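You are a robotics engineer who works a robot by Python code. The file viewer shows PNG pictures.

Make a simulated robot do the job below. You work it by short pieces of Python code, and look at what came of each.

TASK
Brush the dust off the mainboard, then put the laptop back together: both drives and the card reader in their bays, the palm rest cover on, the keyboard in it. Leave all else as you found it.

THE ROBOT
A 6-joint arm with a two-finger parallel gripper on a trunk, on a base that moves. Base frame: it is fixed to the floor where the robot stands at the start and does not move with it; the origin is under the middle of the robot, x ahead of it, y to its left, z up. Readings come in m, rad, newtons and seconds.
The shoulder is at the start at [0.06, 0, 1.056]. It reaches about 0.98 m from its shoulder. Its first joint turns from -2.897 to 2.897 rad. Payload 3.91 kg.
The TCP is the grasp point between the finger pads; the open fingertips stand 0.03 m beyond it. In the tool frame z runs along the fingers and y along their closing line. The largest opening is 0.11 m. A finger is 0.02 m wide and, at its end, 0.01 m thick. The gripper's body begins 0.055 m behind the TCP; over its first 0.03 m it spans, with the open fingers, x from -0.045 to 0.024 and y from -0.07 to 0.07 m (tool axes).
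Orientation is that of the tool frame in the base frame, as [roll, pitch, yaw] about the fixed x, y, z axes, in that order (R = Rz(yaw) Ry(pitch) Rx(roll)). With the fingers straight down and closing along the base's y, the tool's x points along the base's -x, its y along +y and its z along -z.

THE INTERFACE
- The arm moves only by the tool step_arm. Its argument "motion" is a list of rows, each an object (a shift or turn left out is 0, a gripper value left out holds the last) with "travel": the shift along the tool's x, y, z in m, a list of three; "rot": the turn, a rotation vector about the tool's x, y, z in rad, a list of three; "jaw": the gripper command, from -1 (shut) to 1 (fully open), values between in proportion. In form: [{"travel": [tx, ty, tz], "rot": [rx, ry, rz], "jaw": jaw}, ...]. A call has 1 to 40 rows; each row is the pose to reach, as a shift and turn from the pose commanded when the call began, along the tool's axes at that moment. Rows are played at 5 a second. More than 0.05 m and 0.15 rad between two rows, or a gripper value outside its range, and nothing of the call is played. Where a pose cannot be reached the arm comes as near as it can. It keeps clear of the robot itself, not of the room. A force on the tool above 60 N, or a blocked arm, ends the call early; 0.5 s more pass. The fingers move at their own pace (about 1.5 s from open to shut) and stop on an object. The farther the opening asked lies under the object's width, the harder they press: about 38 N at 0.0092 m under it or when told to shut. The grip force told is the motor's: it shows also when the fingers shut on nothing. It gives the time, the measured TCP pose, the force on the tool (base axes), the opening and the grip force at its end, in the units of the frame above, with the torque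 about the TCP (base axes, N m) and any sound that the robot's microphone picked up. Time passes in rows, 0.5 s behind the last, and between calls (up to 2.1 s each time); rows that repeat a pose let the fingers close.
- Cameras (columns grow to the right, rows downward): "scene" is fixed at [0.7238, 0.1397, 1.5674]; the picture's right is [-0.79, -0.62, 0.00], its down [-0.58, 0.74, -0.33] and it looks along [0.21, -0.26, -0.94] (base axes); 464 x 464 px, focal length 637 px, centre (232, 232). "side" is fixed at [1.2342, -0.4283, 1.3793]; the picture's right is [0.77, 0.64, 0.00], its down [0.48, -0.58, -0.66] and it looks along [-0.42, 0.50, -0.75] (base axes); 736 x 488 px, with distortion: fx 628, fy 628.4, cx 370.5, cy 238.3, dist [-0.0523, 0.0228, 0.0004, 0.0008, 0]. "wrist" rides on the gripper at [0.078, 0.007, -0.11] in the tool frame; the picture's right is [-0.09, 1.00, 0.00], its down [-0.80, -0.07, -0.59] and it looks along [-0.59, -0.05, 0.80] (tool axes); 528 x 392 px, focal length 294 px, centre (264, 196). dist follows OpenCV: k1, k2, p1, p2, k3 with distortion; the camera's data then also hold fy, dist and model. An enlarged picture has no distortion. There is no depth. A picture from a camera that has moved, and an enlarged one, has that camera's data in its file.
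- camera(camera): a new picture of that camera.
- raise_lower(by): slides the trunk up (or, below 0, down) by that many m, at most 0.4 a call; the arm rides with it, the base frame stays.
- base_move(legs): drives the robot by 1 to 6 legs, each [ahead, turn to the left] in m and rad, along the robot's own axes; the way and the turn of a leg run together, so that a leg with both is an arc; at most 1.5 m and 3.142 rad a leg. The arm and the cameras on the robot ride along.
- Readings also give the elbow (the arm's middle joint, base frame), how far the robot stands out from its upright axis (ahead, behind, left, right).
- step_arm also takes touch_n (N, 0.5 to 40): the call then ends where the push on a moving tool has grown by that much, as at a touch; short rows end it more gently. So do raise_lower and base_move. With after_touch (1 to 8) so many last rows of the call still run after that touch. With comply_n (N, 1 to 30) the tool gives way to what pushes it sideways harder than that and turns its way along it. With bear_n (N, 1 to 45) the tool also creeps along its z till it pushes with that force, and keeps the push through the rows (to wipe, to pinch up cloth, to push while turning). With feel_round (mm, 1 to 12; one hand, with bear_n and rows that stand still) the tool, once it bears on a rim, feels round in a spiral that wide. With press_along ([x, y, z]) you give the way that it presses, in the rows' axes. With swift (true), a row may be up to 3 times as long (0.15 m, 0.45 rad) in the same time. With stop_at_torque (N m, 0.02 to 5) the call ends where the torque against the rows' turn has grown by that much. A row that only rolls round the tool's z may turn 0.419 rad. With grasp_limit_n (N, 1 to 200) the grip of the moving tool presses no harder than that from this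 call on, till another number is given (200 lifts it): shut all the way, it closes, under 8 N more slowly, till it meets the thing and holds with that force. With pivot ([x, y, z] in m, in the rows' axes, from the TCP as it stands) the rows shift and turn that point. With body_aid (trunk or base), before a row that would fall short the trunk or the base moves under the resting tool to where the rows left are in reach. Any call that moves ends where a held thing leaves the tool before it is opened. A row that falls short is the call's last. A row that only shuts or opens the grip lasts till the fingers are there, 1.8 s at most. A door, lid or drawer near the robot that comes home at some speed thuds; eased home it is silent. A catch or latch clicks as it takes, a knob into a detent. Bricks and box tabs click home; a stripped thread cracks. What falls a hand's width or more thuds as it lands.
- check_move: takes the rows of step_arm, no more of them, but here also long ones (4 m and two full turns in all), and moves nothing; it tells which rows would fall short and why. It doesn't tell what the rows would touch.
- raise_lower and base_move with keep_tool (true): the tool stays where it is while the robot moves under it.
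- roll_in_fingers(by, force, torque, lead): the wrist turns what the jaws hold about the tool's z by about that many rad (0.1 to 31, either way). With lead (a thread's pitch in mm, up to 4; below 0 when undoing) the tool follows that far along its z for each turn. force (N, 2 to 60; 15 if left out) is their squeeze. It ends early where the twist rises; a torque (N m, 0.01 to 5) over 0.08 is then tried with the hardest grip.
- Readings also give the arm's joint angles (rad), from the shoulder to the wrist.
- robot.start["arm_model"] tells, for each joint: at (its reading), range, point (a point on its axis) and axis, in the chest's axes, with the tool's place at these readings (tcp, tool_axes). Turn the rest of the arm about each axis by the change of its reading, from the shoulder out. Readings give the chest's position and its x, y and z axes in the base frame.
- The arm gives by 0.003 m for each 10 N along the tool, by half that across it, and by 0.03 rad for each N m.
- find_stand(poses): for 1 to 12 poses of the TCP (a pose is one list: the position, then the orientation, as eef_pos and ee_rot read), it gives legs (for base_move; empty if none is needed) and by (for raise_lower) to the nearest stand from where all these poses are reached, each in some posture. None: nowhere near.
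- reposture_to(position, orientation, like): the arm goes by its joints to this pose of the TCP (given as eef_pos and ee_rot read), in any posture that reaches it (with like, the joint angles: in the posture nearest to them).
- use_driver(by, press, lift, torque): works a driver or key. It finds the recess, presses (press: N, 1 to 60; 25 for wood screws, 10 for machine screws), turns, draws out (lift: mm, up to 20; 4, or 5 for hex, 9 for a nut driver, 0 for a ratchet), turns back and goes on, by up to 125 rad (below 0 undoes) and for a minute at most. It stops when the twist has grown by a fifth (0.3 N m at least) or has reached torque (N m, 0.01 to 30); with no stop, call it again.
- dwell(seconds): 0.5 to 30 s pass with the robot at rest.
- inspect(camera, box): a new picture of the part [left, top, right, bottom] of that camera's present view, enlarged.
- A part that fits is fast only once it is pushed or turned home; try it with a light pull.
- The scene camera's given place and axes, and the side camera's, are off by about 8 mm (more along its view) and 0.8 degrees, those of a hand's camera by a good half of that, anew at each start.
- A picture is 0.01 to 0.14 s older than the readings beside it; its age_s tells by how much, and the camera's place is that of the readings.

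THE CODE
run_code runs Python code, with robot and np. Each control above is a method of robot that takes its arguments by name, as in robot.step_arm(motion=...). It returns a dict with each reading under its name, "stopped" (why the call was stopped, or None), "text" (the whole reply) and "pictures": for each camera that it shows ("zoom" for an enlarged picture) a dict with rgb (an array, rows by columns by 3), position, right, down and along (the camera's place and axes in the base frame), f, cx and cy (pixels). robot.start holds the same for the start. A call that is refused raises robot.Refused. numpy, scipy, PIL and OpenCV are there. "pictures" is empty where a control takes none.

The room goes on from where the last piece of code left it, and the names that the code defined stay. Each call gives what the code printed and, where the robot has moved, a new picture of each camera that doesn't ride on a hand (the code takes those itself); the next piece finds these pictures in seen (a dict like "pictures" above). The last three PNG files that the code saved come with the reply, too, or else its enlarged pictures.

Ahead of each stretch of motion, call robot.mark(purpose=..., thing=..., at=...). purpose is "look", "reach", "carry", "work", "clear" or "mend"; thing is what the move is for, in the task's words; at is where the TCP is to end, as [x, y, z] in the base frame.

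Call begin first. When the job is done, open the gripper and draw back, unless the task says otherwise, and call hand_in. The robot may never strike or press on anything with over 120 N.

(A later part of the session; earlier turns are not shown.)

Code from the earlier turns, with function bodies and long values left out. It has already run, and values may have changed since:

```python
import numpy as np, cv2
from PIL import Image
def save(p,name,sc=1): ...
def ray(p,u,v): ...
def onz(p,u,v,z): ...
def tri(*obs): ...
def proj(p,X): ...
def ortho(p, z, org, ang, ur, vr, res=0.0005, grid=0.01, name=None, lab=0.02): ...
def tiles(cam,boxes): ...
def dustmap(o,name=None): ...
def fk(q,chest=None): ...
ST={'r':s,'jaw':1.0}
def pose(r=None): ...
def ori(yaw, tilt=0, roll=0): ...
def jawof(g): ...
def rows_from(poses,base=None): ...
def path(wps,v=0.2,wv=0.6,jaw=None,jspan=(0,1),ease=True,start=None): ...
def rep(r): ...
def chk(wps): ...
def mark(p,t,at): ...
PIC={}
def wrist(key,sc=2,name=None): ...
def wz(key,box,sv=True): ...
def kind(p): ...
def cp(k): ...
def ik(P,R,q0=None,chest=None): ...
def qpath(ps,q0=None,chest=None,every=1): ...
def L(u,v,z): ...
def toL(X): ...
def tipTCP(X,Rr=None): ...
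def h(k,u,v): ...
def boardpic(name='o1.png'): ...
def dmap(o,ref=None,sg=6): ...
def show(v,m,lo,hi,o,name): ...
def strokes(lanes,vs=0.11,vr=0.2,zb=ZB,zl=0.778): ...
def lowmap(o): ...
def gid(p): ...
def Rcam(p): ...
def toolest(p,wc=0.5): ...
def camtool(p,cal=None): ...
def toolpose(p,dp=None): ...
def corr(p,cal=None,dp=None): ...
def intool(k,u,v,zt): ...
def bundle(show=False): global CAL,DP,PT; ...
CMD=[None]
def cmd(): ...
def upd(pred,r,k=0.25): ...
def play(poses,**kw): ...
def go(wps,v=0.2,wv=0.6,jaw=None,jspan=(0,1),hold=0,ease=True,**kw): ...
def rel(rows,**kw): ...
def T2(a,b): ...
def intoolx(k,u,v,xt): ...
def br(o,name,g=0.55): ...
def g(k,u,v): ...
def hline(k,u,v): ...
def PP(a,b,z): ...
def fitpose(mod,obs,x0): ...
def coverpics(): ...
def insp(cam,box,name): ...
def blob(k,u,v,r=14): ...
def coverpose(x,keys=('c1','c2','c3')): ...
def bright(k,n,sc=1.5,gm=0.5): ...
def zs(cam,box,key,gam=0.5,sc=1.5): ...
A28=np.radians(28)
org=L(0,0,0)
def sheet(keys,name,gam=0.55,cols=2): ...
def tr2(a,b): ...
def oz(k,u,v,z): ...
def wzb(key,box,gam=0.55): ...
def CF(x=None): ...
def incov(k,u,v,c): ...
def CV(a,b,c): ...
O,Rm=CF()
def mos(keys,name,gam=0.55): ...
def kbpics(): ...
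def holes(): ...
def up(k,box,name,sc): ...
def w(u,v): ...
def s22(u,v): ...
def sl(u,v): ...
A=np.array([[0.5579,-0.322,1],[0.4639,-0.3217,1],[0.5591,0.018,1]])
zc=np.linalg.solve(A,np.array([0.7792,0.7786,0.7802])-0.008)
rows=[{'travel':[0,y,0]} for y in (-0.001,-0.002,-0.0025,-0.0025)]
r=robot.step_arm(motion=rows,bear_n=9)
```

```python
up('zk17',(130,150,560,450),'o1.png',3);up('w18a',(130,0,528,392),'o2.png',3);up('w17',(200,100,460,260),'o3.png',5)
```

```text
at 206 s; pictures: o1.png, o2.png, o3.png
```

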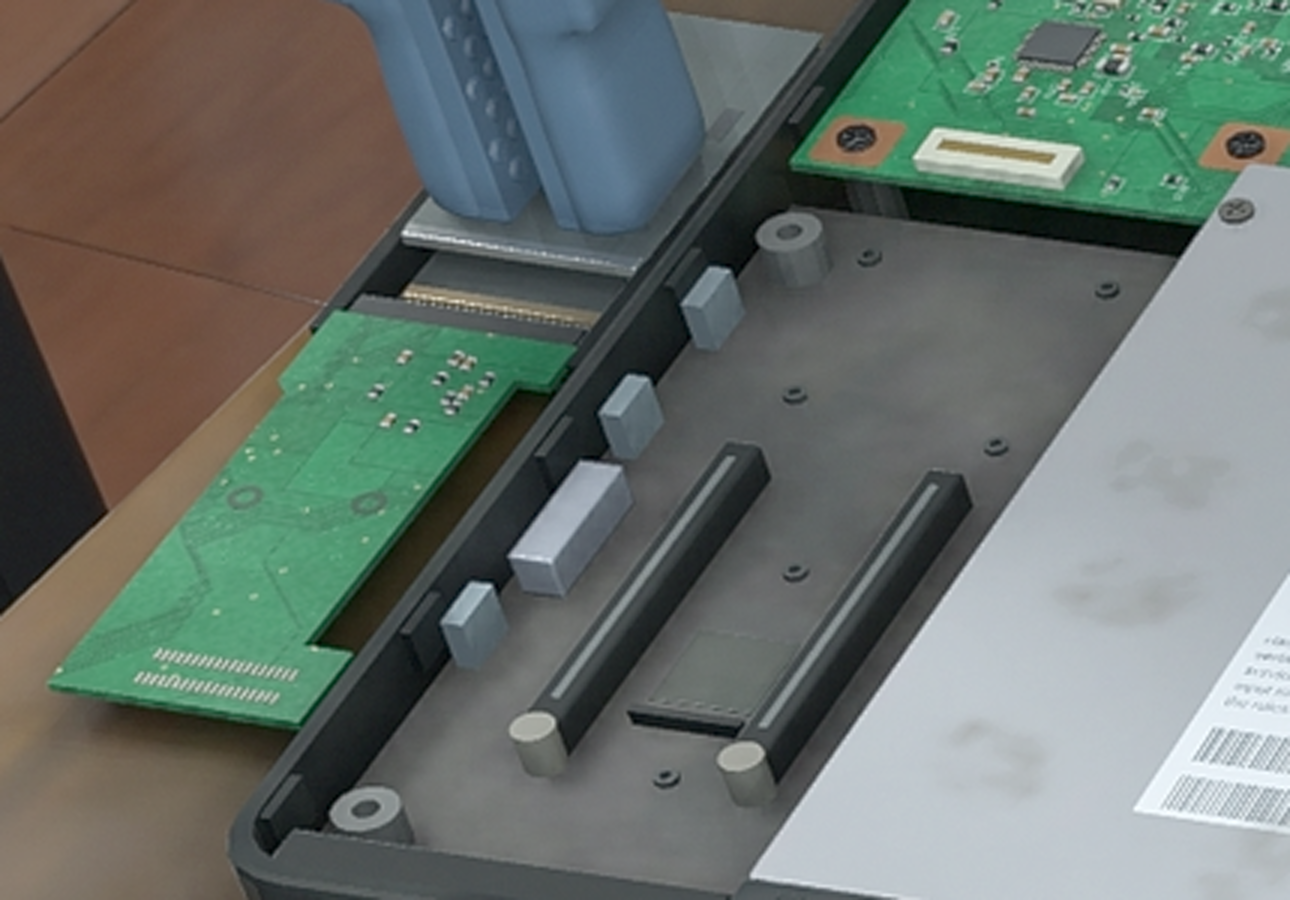

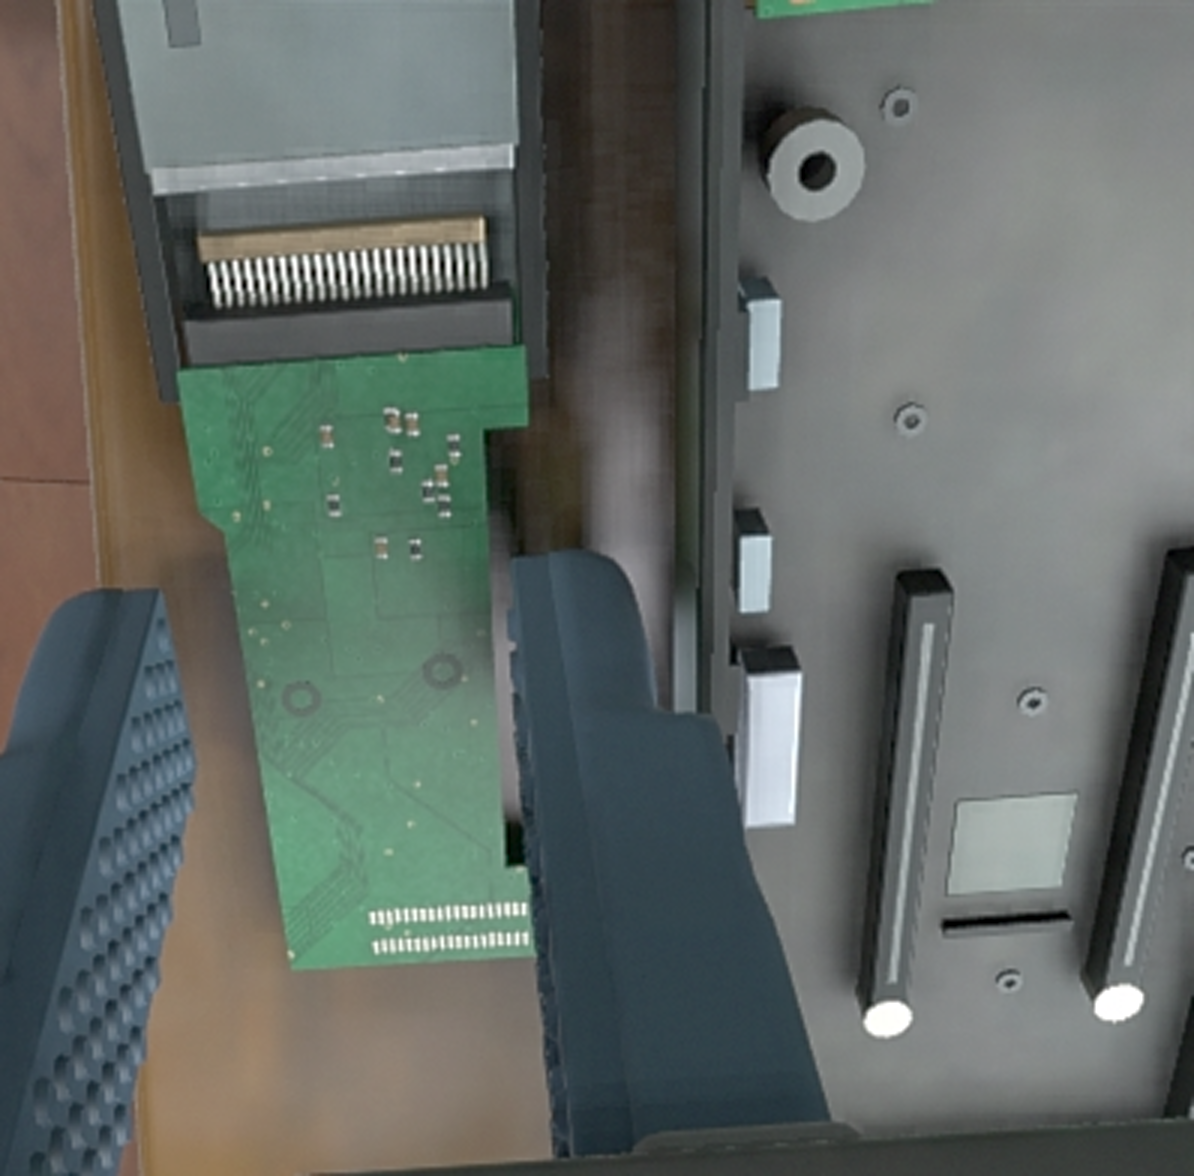

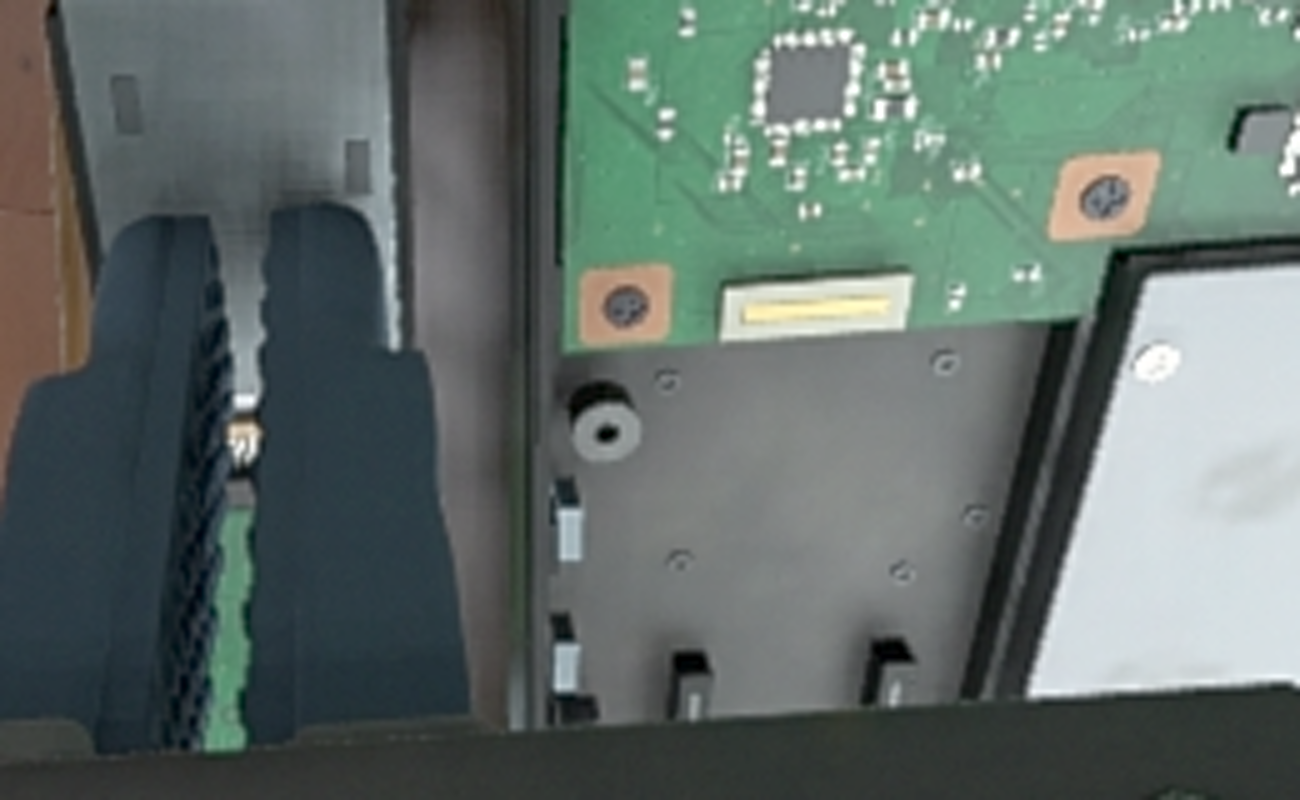

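```python
def a17(u,v): return ('zk17',130+u/3,150+v/3)
def a18(u,v): return ('w18a',130+u/3,v/3)
def b17(u,v): return ('w17',200+u/5,100+v/5)
for n,a,b in [('post1',a17(533,728),a18(887,1018)),('post2',a17(741,757),a18(1118,1001)),('rail1 end',a17(730,457),a18(929,624)),('floor screw',a17(795,571),a18(1032,701)),('boss',a17(789,231),a18(817,171)),('ring on table',a17(245,497),a18(301,698)),('ring2',a17(369,503),a18(442,671)),('pcb corner table',a17(49,686),a18(292,968)),('pcb corner2',a17(336,310),a18(178,370)),('socket',a17(998,151),b17(815,309)),('mb screw',a17(856,138),b17(626,306)),('drive screw',a17(1236,210),b17(1156,362))]:
    X,e=tr2(a,b);print(n,toL(X),np.round(e,4))
X,e=tr2(('zk22',(122+0)/1+0,0),('w22',0,0)) if False else (None,None)
for n,u,v in [('pads near row L',340,73),('pads near row R',515,95),('far row L',360,47),('far row R',535,68)]: print(n,toL(oz('zk22',u/3,v/3,0.7714)))
```

```text
post1 [ 0.3611 -0.3074  0.7649] [0.0001 0.0001]
post2 [ 0.3851 -0.3074  0.7649] [0. 0.]
rail1 end [ 0.3613 -0.2605  0.765 ] [0.0001 0.0001]
floor screw [ 0.3732 -0.2723  0.7604] [0.0001 0.0001]
boss [ 0.3494 -0.2212  0.7649] [0.0001 0.0001]
ring on table [ 0.3037 -0.2678  0.7561] [0.0003 0.0003]
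ring2 [ 0.3177 -0.266   0.7561] [0.0003 0.0003]
pcb corner table [ 0.2981 -0.3018  0.7558] [0.0004 0.0004]
pcb corner2 [ 0.2975 -0.2346  0.7561] [0.0003 0.0003]
socket [ 0.3688 -0.2065  0.7682] [0.0003 0.0003]
mb screw [ 0.3507 -0.2055  0.7667] [0.0001 0.0001]
drive screw [ 0.4018 -0.2141  0.7705] [0.0001 0.0001]
pads near row L [ 0.3599 -0.2078  0.7714]
pads near row R [ 0.3768 -0.2077  0.7714]
far row L [ 0.36   -0.2038  0.7714]
far row R [ 0.3768 -0.2036  0.7714]
at 206 s; pictures: none, as the robot has not moved
```

```python
mark('work','keyboard',CV(0.040,0,0.034))
rows=[{'travel':[0,y,0]} for y in (0.0015,0.003,0.004,0.004)]
r=robot.step_arm(motion=rows,bear_n=8);ST['r']=r;rep(r);print(Rm.T@(pose()[0]-O),Rm.T@np.array(r['wrist_force']))
mark('clear','keyboard',pose()[0]+[0,0,0.02])
r=robot.step_arm(motion=[{'travel':[0,0,z]} for z in (-0.002,-0.006,-0.014,-0.022)]);ST['r']=r;rep(r);CMD[0]=pose()
kbpics();hs=holes()
for dz in [0,0.06,0.12]:
    c=np.array(ST['r']['chest position'])+[0,0,dz];Rc=np.array(ST['r']['chest axes']).T
    print(dz,ik(L(0.375,-0.265,0.81),ori(118),chest=(c,Rc)))
```

```text
t 207.2 pos [0.5058, 0.0954, 0.8097] rot [-3.135, -0.002, -1.083] F [1.9, 2.3, 9.2] T [0.08, 0.03, 0.0] gap 0.0697 gf 0.1 stop None
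   q [-0.791, 0.567, 0.0, 2.396, 0.003, 0.169, -1.679] chest [0.1232, -0.0125, 1.0557]
   > joints allow a turn about the tool's z of: [4.712, -1.396]
[ 0.0416 -0.0015  0.0343] [2.8408 1.144  9.1739]
t 208.5 pos [0.5049, 0.0949, 0.8287] rot [-3.136, -0.003, -1.085] F [-0.2, 0.5, -0.6] T [0.0, 0.04, 0.01] gap 0.0697 gf 0.1 stop None
   q [-0.791, 0.508, 0.0, 2.403, -0.009, 0.225, -1.665] chest [0.1235, -0.0125, 1.0556]
   > joints allow a turn about the tool's z of: [4.712, -1.396]
h1 (486, 736, 3)
h3 (464, 464, 3)
h2 (486, 736, 3)
RR [-3.4 -0.6]
MR [-3.3 -0.4]
R2 [-3.3 -0.5]
RL [-3.3 -0.1]
0 (array([-0.3269,  0.5304,  0.    ,  2.5656,  0.0021,  0.0609, -2.1403]), np.float64(0.030183229443311154))
0.06 (array([-0.327 ,  0.7372,  0.    ,  2.5573, -0.0013, -0.1533, -2.137 ]), np.float64(2.8930885387487258e-08))
0.12 (array([-0.327 ,  0.9411,  0.    ,  2.4852, -0.0007, -0.2851, -2.1375]), np.float64(2.063861830091928e-08))
at 208 s; pictures: scene, side, m1.png, m2.png, m3.png
```

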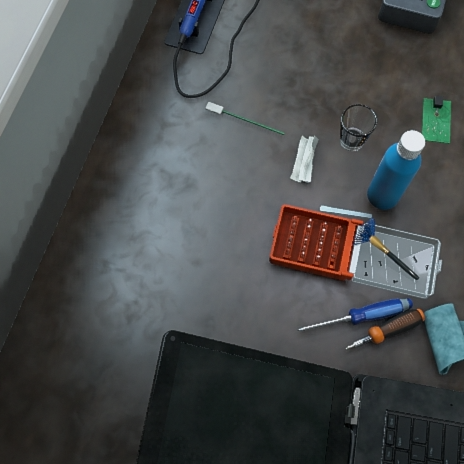

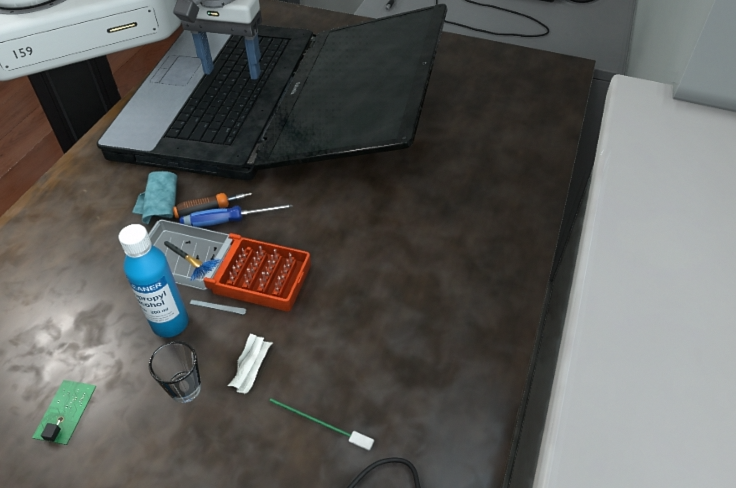

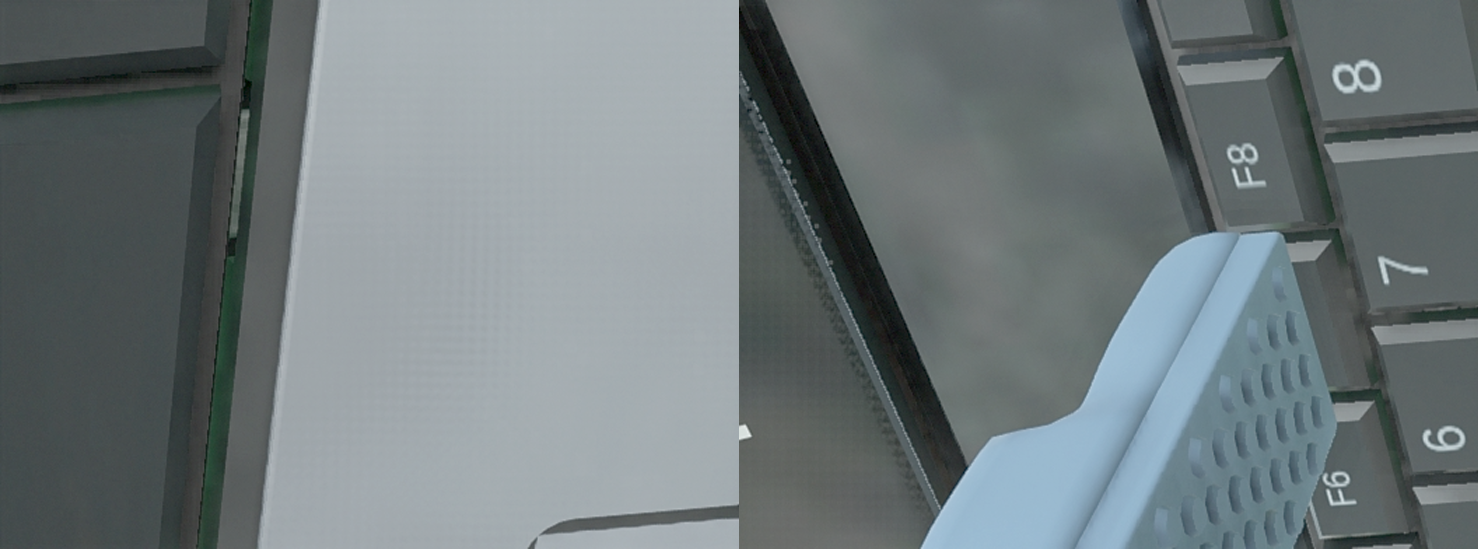

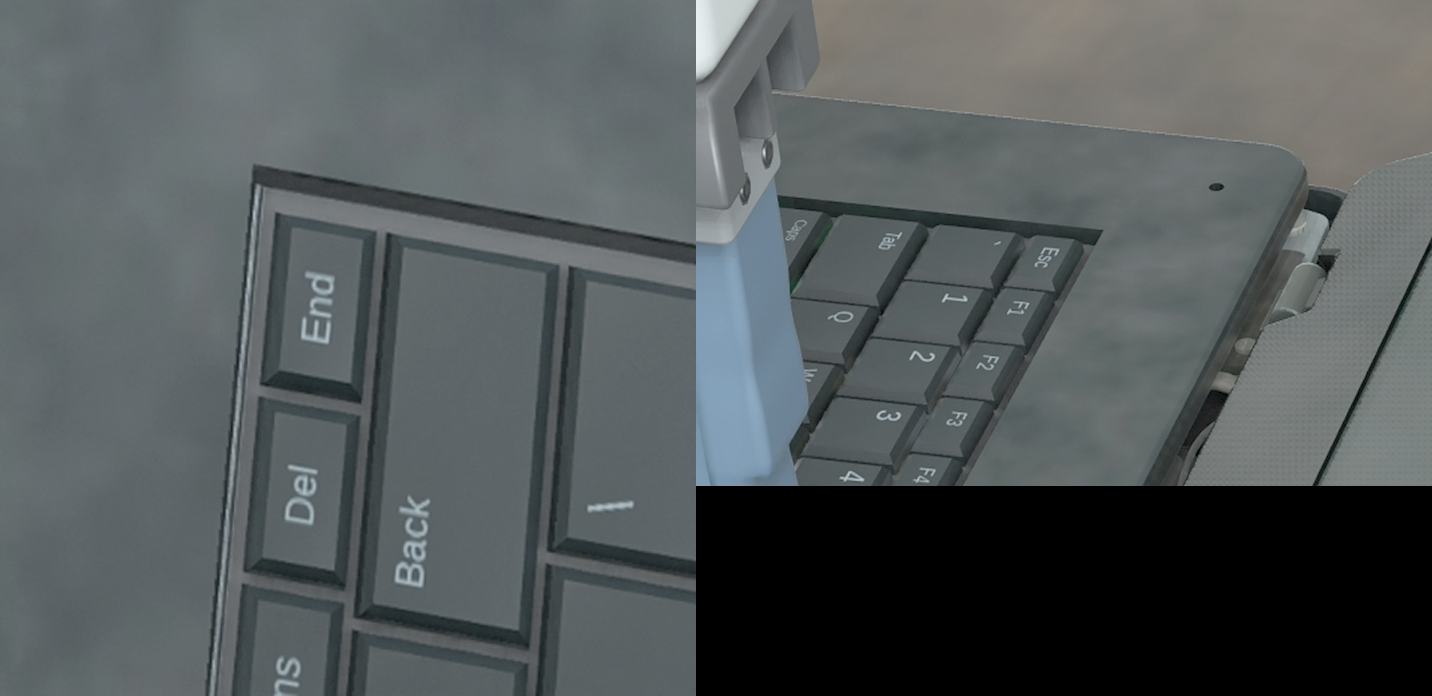

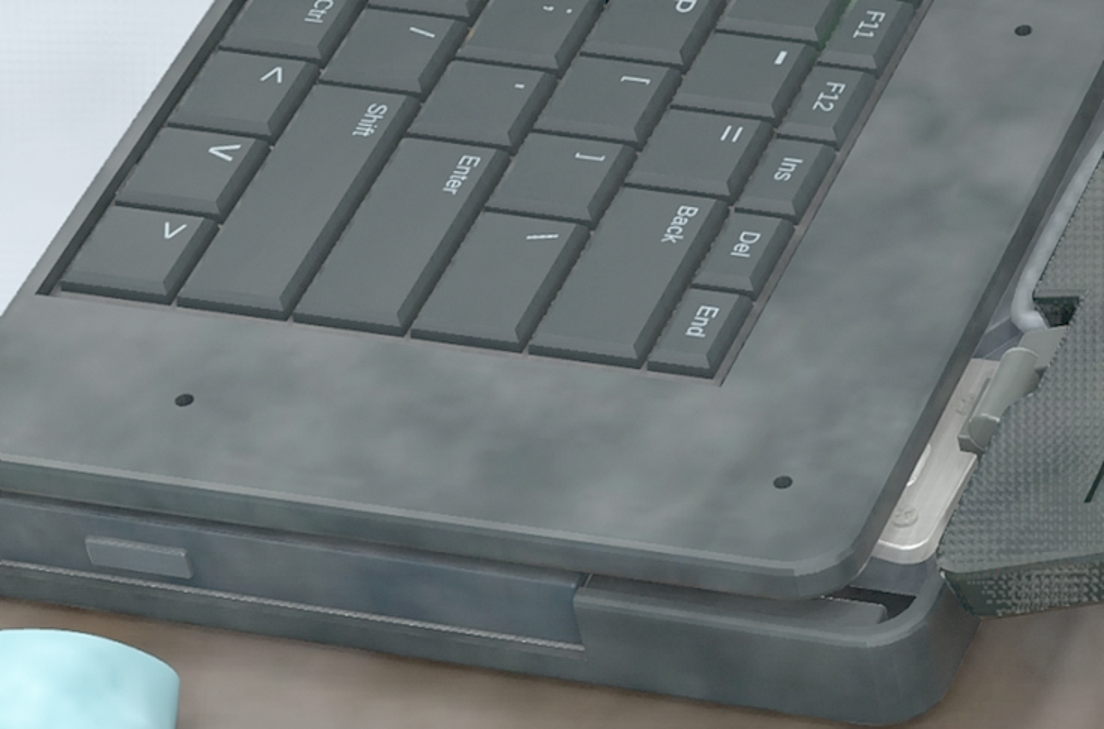

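```python
T=L(0.374,-0.262,0.7788+0.030)
mark('mend','card reader',T)
r=robot.base_move(legs=[[-0.17,0.4]],keep_tool=True);ST['r']=r;rep(r);CMD[0]=pose();print(r['robot x, y, heading'])
RP3=ori(117.7)
print(ik(T,RP3),ik(L(0.32,-0.16,0.803),RP3))
```

```text
t 213.1 pos [0.5071, 0.0956, 0.83] rot [-3.139, 0.001, -1.078] F [0.9, -0.8, 1.0] T [0.0, -0.01, 0.0] gap 0.0697 gf 0.0 stop None
   q [-0.178, 0.681, 0.0, 1.963, 0.0, 0.494, -1.897] chest [-0.038, 0.0152, 1.0556]
[-0.0361, 0.0157, -0.012]
(array([ 0.1505,  0.6598,  0.    ,  2.1329, -0.    ,  0.3486, -2.216 ]), np.float64(1.3877173472259835e-08)) (array([ 0.0056,  0.5785,  0.    ,  2.433 ,  0.0001,  0.1298, -2.0712]), np.float64(1.9473089899648623e-08))
at 213 s; pictures: scene, side
```

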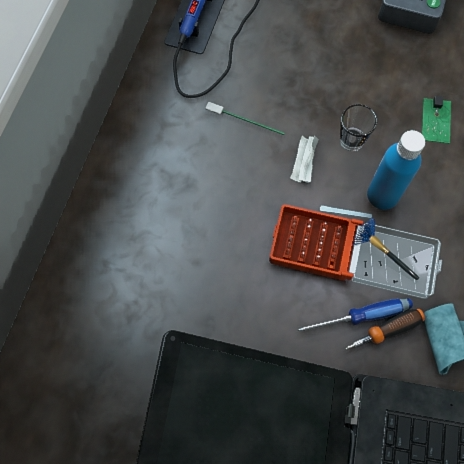

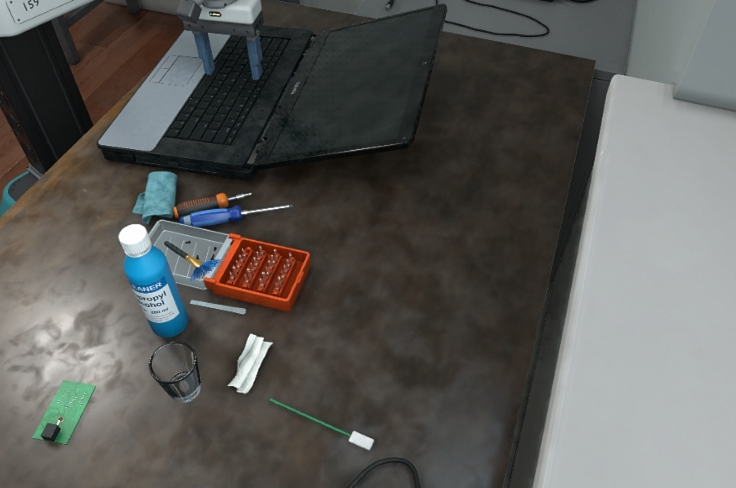

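```python
T=L(0.372,-0.232,0.7790+0.030)
mark('mend','card reader',T)
r=go([(L(0.40,-0.215,0.826),RP3),(T+[0,0,0.003],RP3)],v=0.1,jaw=jawof(0.006),jspan=(0,0.9))
r=robot.step_arm(motion=[{'travel':[0,0,0]}]*7,bear_n=12);ST['r']=r;rep(r);print(toL(pose()[0]),toL(np.array(r['wrist_force'])))
kbpics();hs=holes();zs('side',[90,115,190,182],'e1')
```

```text
t 215.7 pos [0.4369, -0.0303, 0.8114] rot [3.14, -0.004, -1.085] F [0.0, -0.4, 0.4] T [-0.02, 0.0, 0.02] gap 0.0049 gf 0.0 stop None
   q [0.094, 0.628, 0.0, 2.197, -0.007, 0.314, -2.154] chest [-0.0381, 0.0151, 1.0556]
   > joints allow a turn about the tool's z of: [5.061, -0.873]
   L [ 0.3715 -0.2319  0.8114] cmdL [ 0.3719 -0.232   0.8119]
t 217.3 pos [0.4367, -0.0299, 0.8093] rot [-3.139, -0.003, -1.087] F [-1.7, -0.6, 11.6] T [0.11, -0.06, -0.02] gap 0.005 gf 0.0 stop None
   q [0.094, 0.637, 0.0, 2.196, 0.002, 0.304, -2.162] chest [-0.0376, 0.0141, 1.0549]
   > mean force: [-1.15, -0.27, 9.34]
   > joints allow a turn about the tool's z of: [5.061, -0.873]
   > heard: snap
[ 0.3715 -0.2314  0.8093] [-1.7827  0.2683 11.6   ]
h1 (486, 736, 3)
h3 (464, 464, 3)
h2 (486, 736, 3)
RR [-3.4 -0.5]
MR [-3.3 -0.3]
R2 [-3.3 -0.5]
RL [-3.2 -0.4]
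e1 (486, 736, 3)
at 217 s; pictures: scene, side, m2.png, m3.png, e1.png
```

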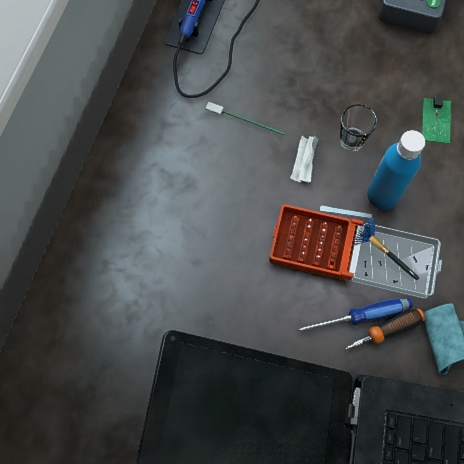

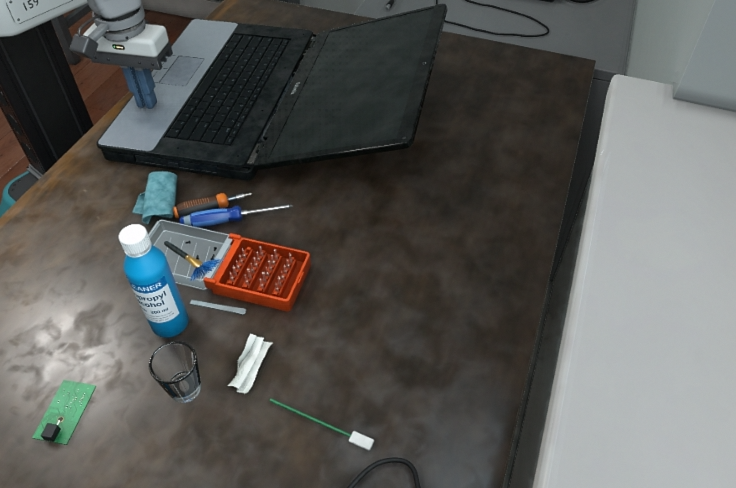

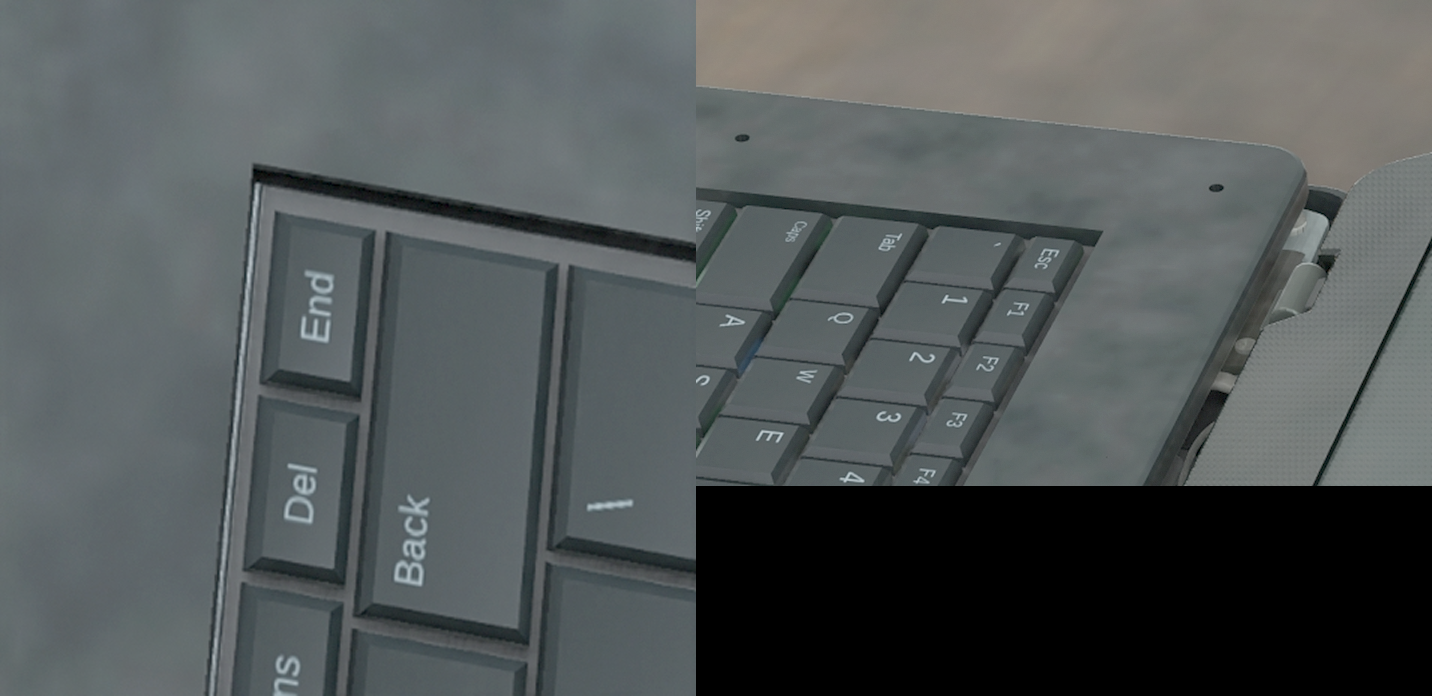

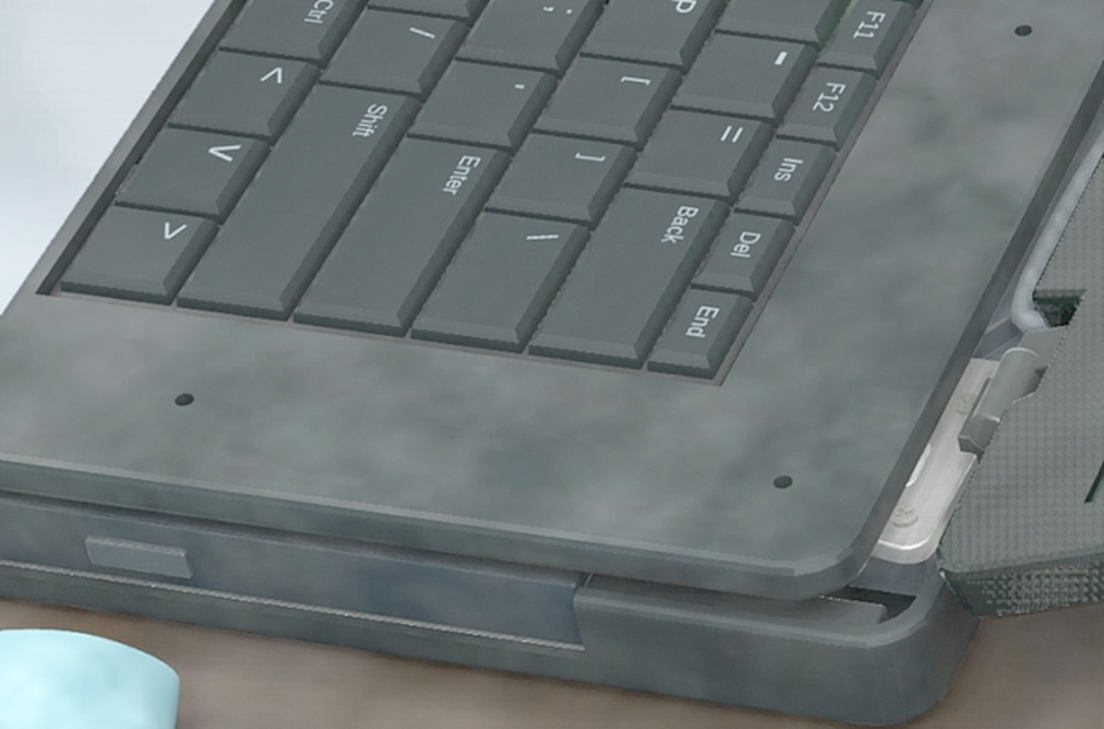

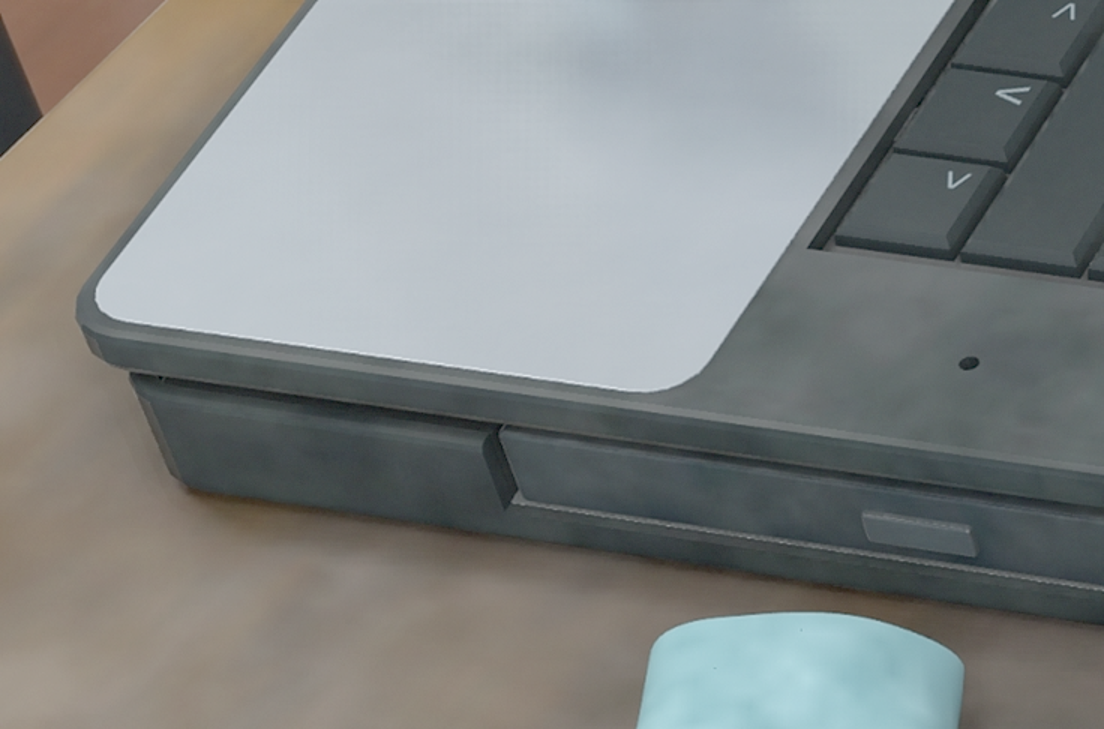

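```python
zs('scene',[300,280,464,444],'e6',sc=2,gam=0.7)
o=ortho(cp('e6'),0.765,org[:2],A28,(0.44,0.60),(-0.46,-0.30),res=0.0002,grid=0.01)
Image.fromarray((255*(o/255.)**0.7).astype(np.uint8)).save('o1.png')
RB2=ori(117.7,22)
print(RB2@[-0.0097,0,0.03]@np.array([[np.cos(A28),-np.sin(A28),0],[np.sin(A28),np.cos(A28),0],[0,0,1]]))
print(ik(L(0.503,-0.365,0.7877),RB2))
for n,u,v in [('button L',863,513),('button R',972,526)]:
    o_,d_=ray(cp('e1'),u/1.5,v/1.5);o_=toL(o_);d_=toL(d_);print(n,o_+d_*(-0.339-o_[1])/d_[1])
```

```text
e6 (464, 464, 3)
[ 0.0001  0.0202 -0.0242]
(array([ 0.2497,  1.059 ,  0.    ,  1.3173,  0.322 ,  1.0557, -2.5154]), np.float64(3.0996999385751846e-08))
button L [ 0.4522 -0.339   0.7651]
button R [ 0.4682 -0.339   0.7657]
at 217 s; pictures: e6.png, o1.png
```

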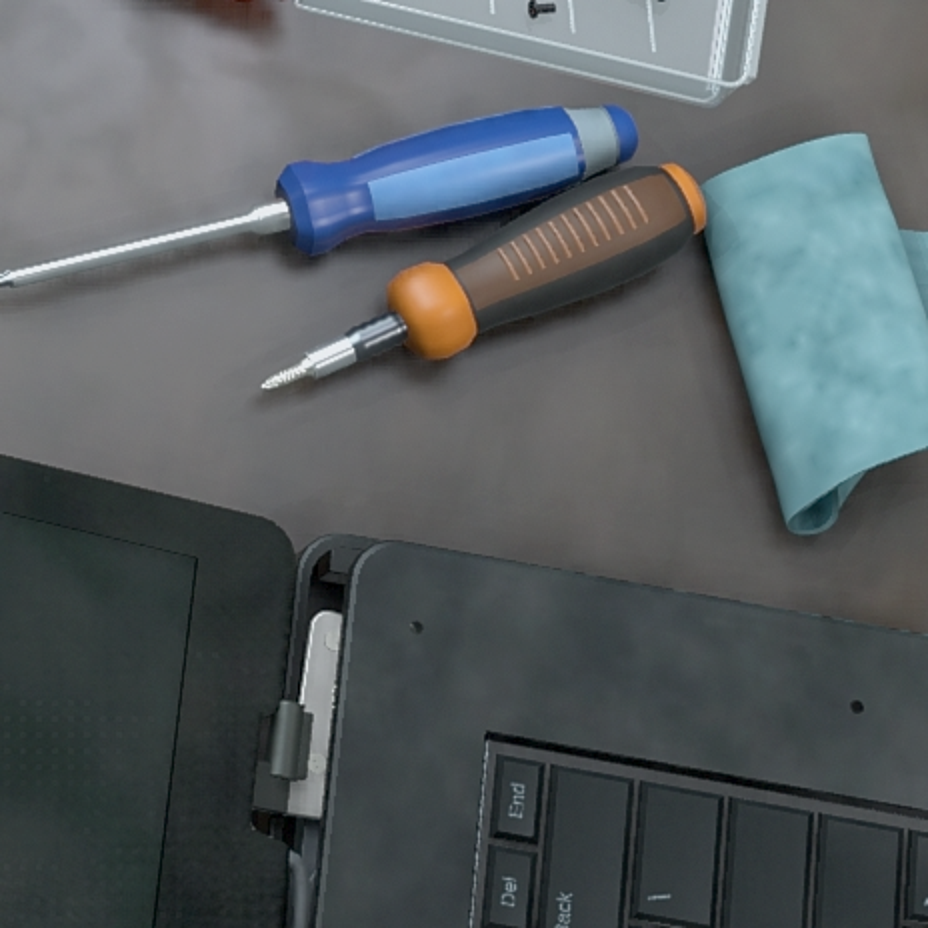

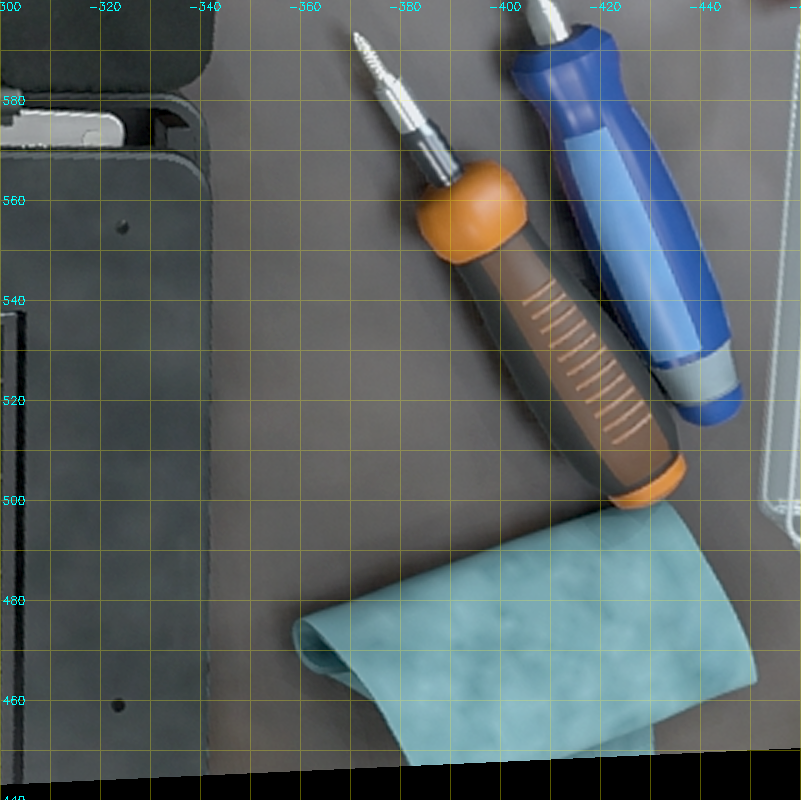

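```python
P,R=pose();CMD[0]=(P+[0,0,-0.0025],R)
T=L(0.505,-0.3655,0.7882)
mark('reach','optical drive',T)
r=go([(P+[0,0,0.012],R),(L(0.43,-0.30,0.832),ori(117.7,10)),(L(0.500,-0.364,0.818),RB2),(T,RB2)],v=0.11)
CMD[0]=pose();zs('side',[150,110,270,190],'e7',gam=0.6)
Pt,Rt=pose();print('lead corner',toL(Pt+Rt@[-0.0097,0,0.03]))
```

```text
t 220.3 pos [0.6167, -0.0861, 0.7861] rot [3.136, 0.386, -1.089] F [-0.2, -0.5, 0.3] T [0.05, 0.01, 0.02] gap 0.005 gf 0.1 stop None
   q [0.248, 1.07, 0.0, 1.302, 0.319, 1.061, -2.51] chest [-0.0372, 0.0146, 1.0549]
   > joints allow a turn about the tool's z of: [5.411, -0.349]
   L [ 0.5041 -0.3655  0.7861] cmdL [ 0.5048 -0.3655  0.7877]
e7 (486, 736, 3)
lead corner [ 0.5041 -0.3453  0.762 ]
at 220 s; pictures: scene, side, e7.png
```

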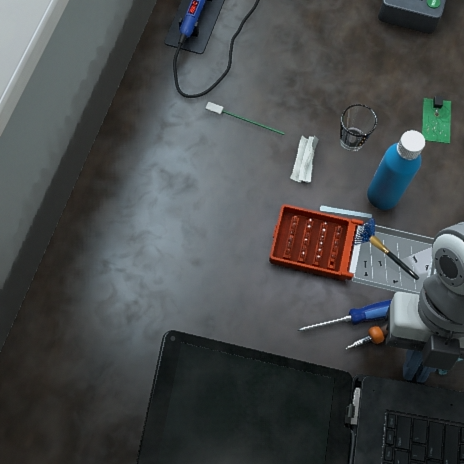

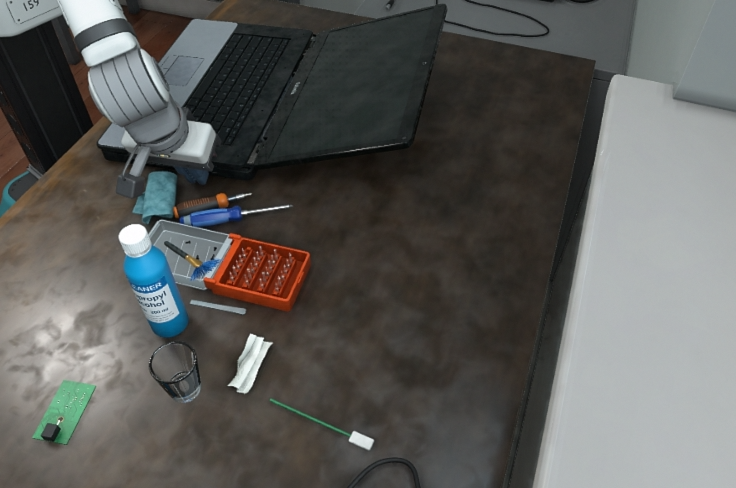

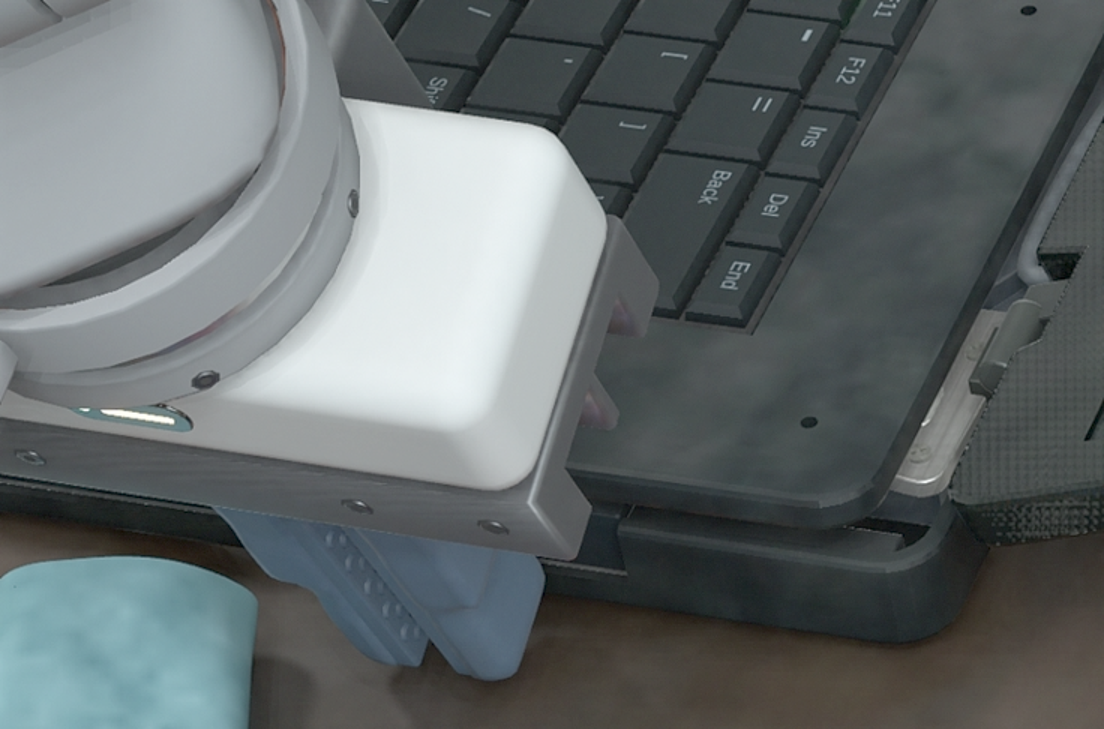

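```python
ev=L(0,1,0)-L(0,0,0);eu=L(1,0,0)-L(0,0,0)
P,R=cmd()
mark('work','optical drive',P+0.008*ev)
r=play([(P+d*ev+[0,0,0.001],R,None) for d in (0.003,0.006,0.008,0.010,0.012,0.0135,0.015,0.015)],touch_n=22)
print(toL(np.array(r['wrist_force'])));Pt,Rt=pose();print('lead corner',toL(Pt+Rt@[-0.0097,0,0.03]))
zs('side',[150,110,270,190],'e8',gam=0.6);wrist('d0')
```

```text
t 222.2 pos [0.614, -0.0795, 0.7863] rot [-3.141, 0.367, -1.088] F [8.7, -14.4, -0.4] T [-0.38, -0.21, 0.02] gap 0.005 gf 0.0 stop None
   q [0.234, 1.044, 0.0, 1.349, 0.318, 1.021, -2.503] chest [-0.0365, 0.0136, 1.0558]
   > joints allow a turn about the tool's z of: [5.411, -0.349]
   L [ 0.5048 -0.3584  0.7863] cmdL [ 0.5041 -0.3505  0.7871]
[  0.9213 -16.7988  -0.4   ]
lead corner [ 0.5049 -0.3386  0.7618]
e8 (486, 736, 3)
at 222 s; pictures: scene, side, e8.png, d0.png
```

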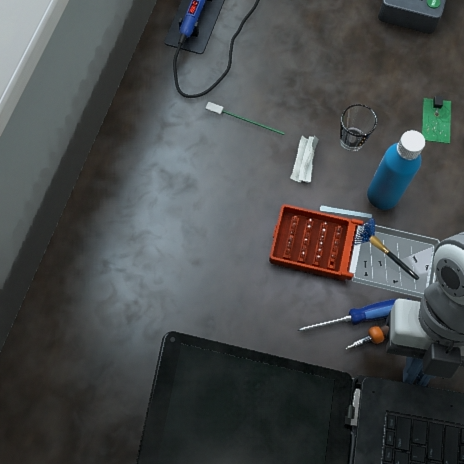

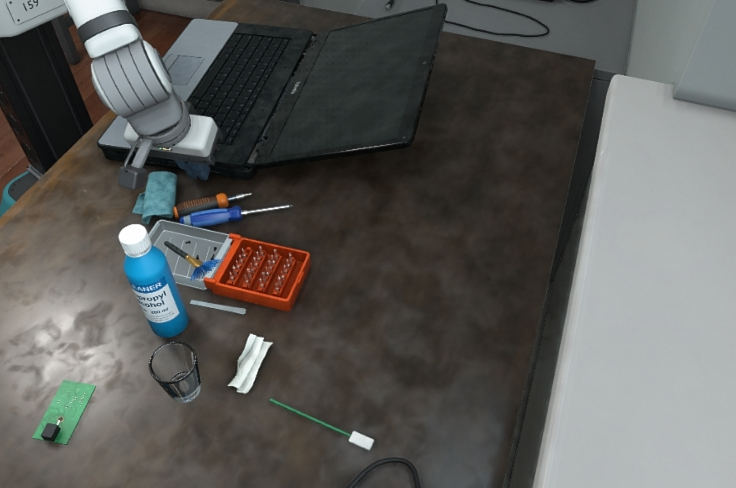

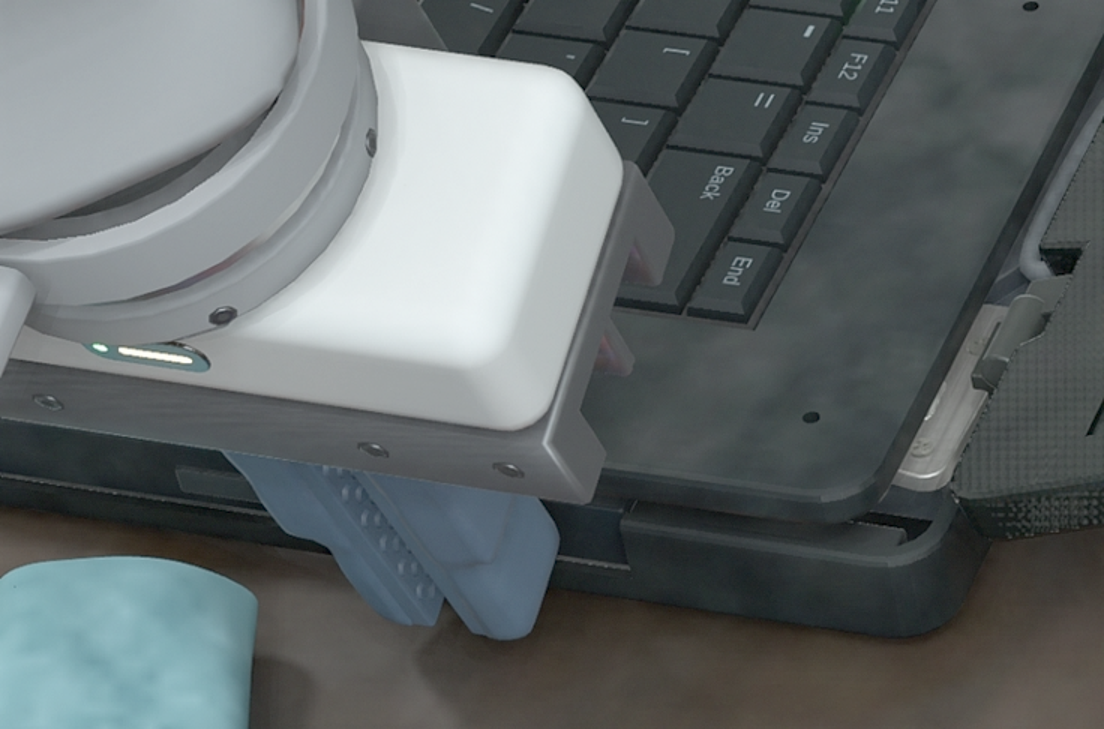

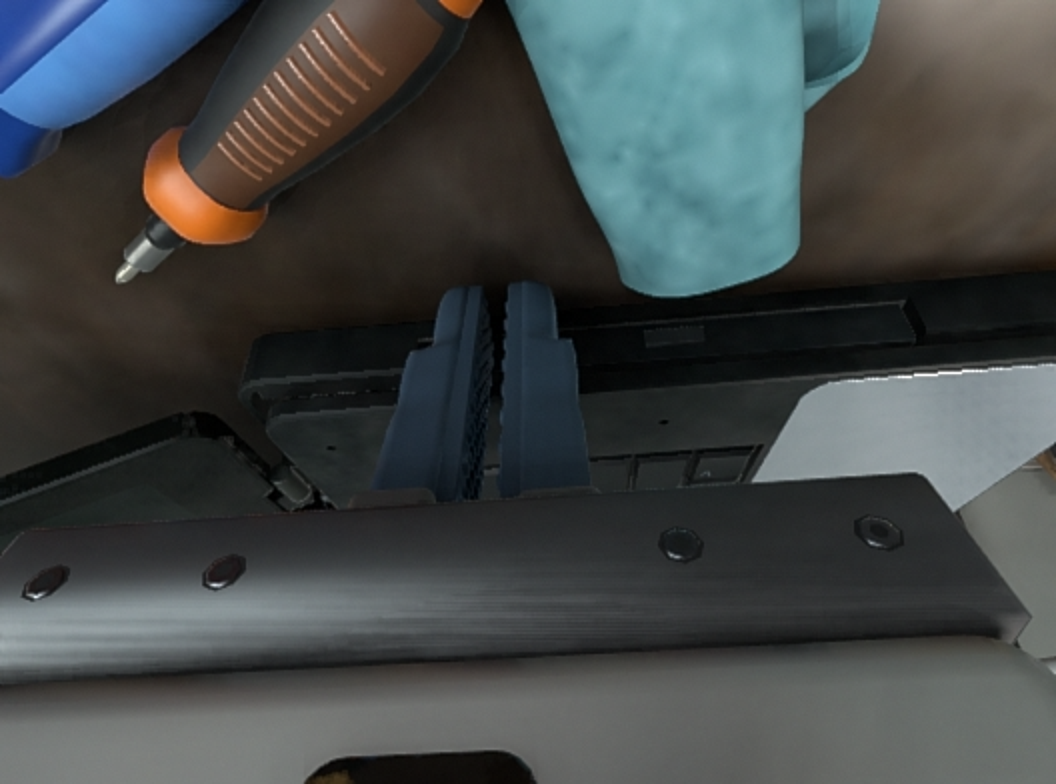

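```python
T=L(0.3175,-0.158,0.8030)
mark('reach','palm rest cover',T)
r=go([(L(0.5045,-0.366,0.789),RB2),(L(0.495,-0.366,0.824),RB2),(L(0.41,-0.285,0.838),ori(117.7,8)),(L(0.322,-0.17,0.828),RP3),(T,RP3)],v=0.12)
CMD[0]=pose()
wrist('f0');wzb('f0a',[190,60,370,195]);zs('side',[120,30,220,97],'e9',gam=0.6)
```

```text
t 225.8 pos [0.3552, 0.0106, 0.8004] rot [3.14, -0.004, -1.09] F [-0.2, 0.8, 0.0] T [0.02, -0.03, -0.01] gap 0.005 gf 0.0 stop None
   q [-0.003, 0.583, 0.0, 2.44, -0.021, 0.119, -2.037] chest [-0.0369, 0.0135, 1.0552]
   > joints allow a turn about the tool's z of: [5.061, -1.047]
   L [ 0.3186 -0.1574  0.8004] cmdL [ 0.3178 -0.1578  0.8024]
e9 (486, 736, 3)
at 226 s; pictures: scene, side, f0.png, f0a.png, e9.png
```

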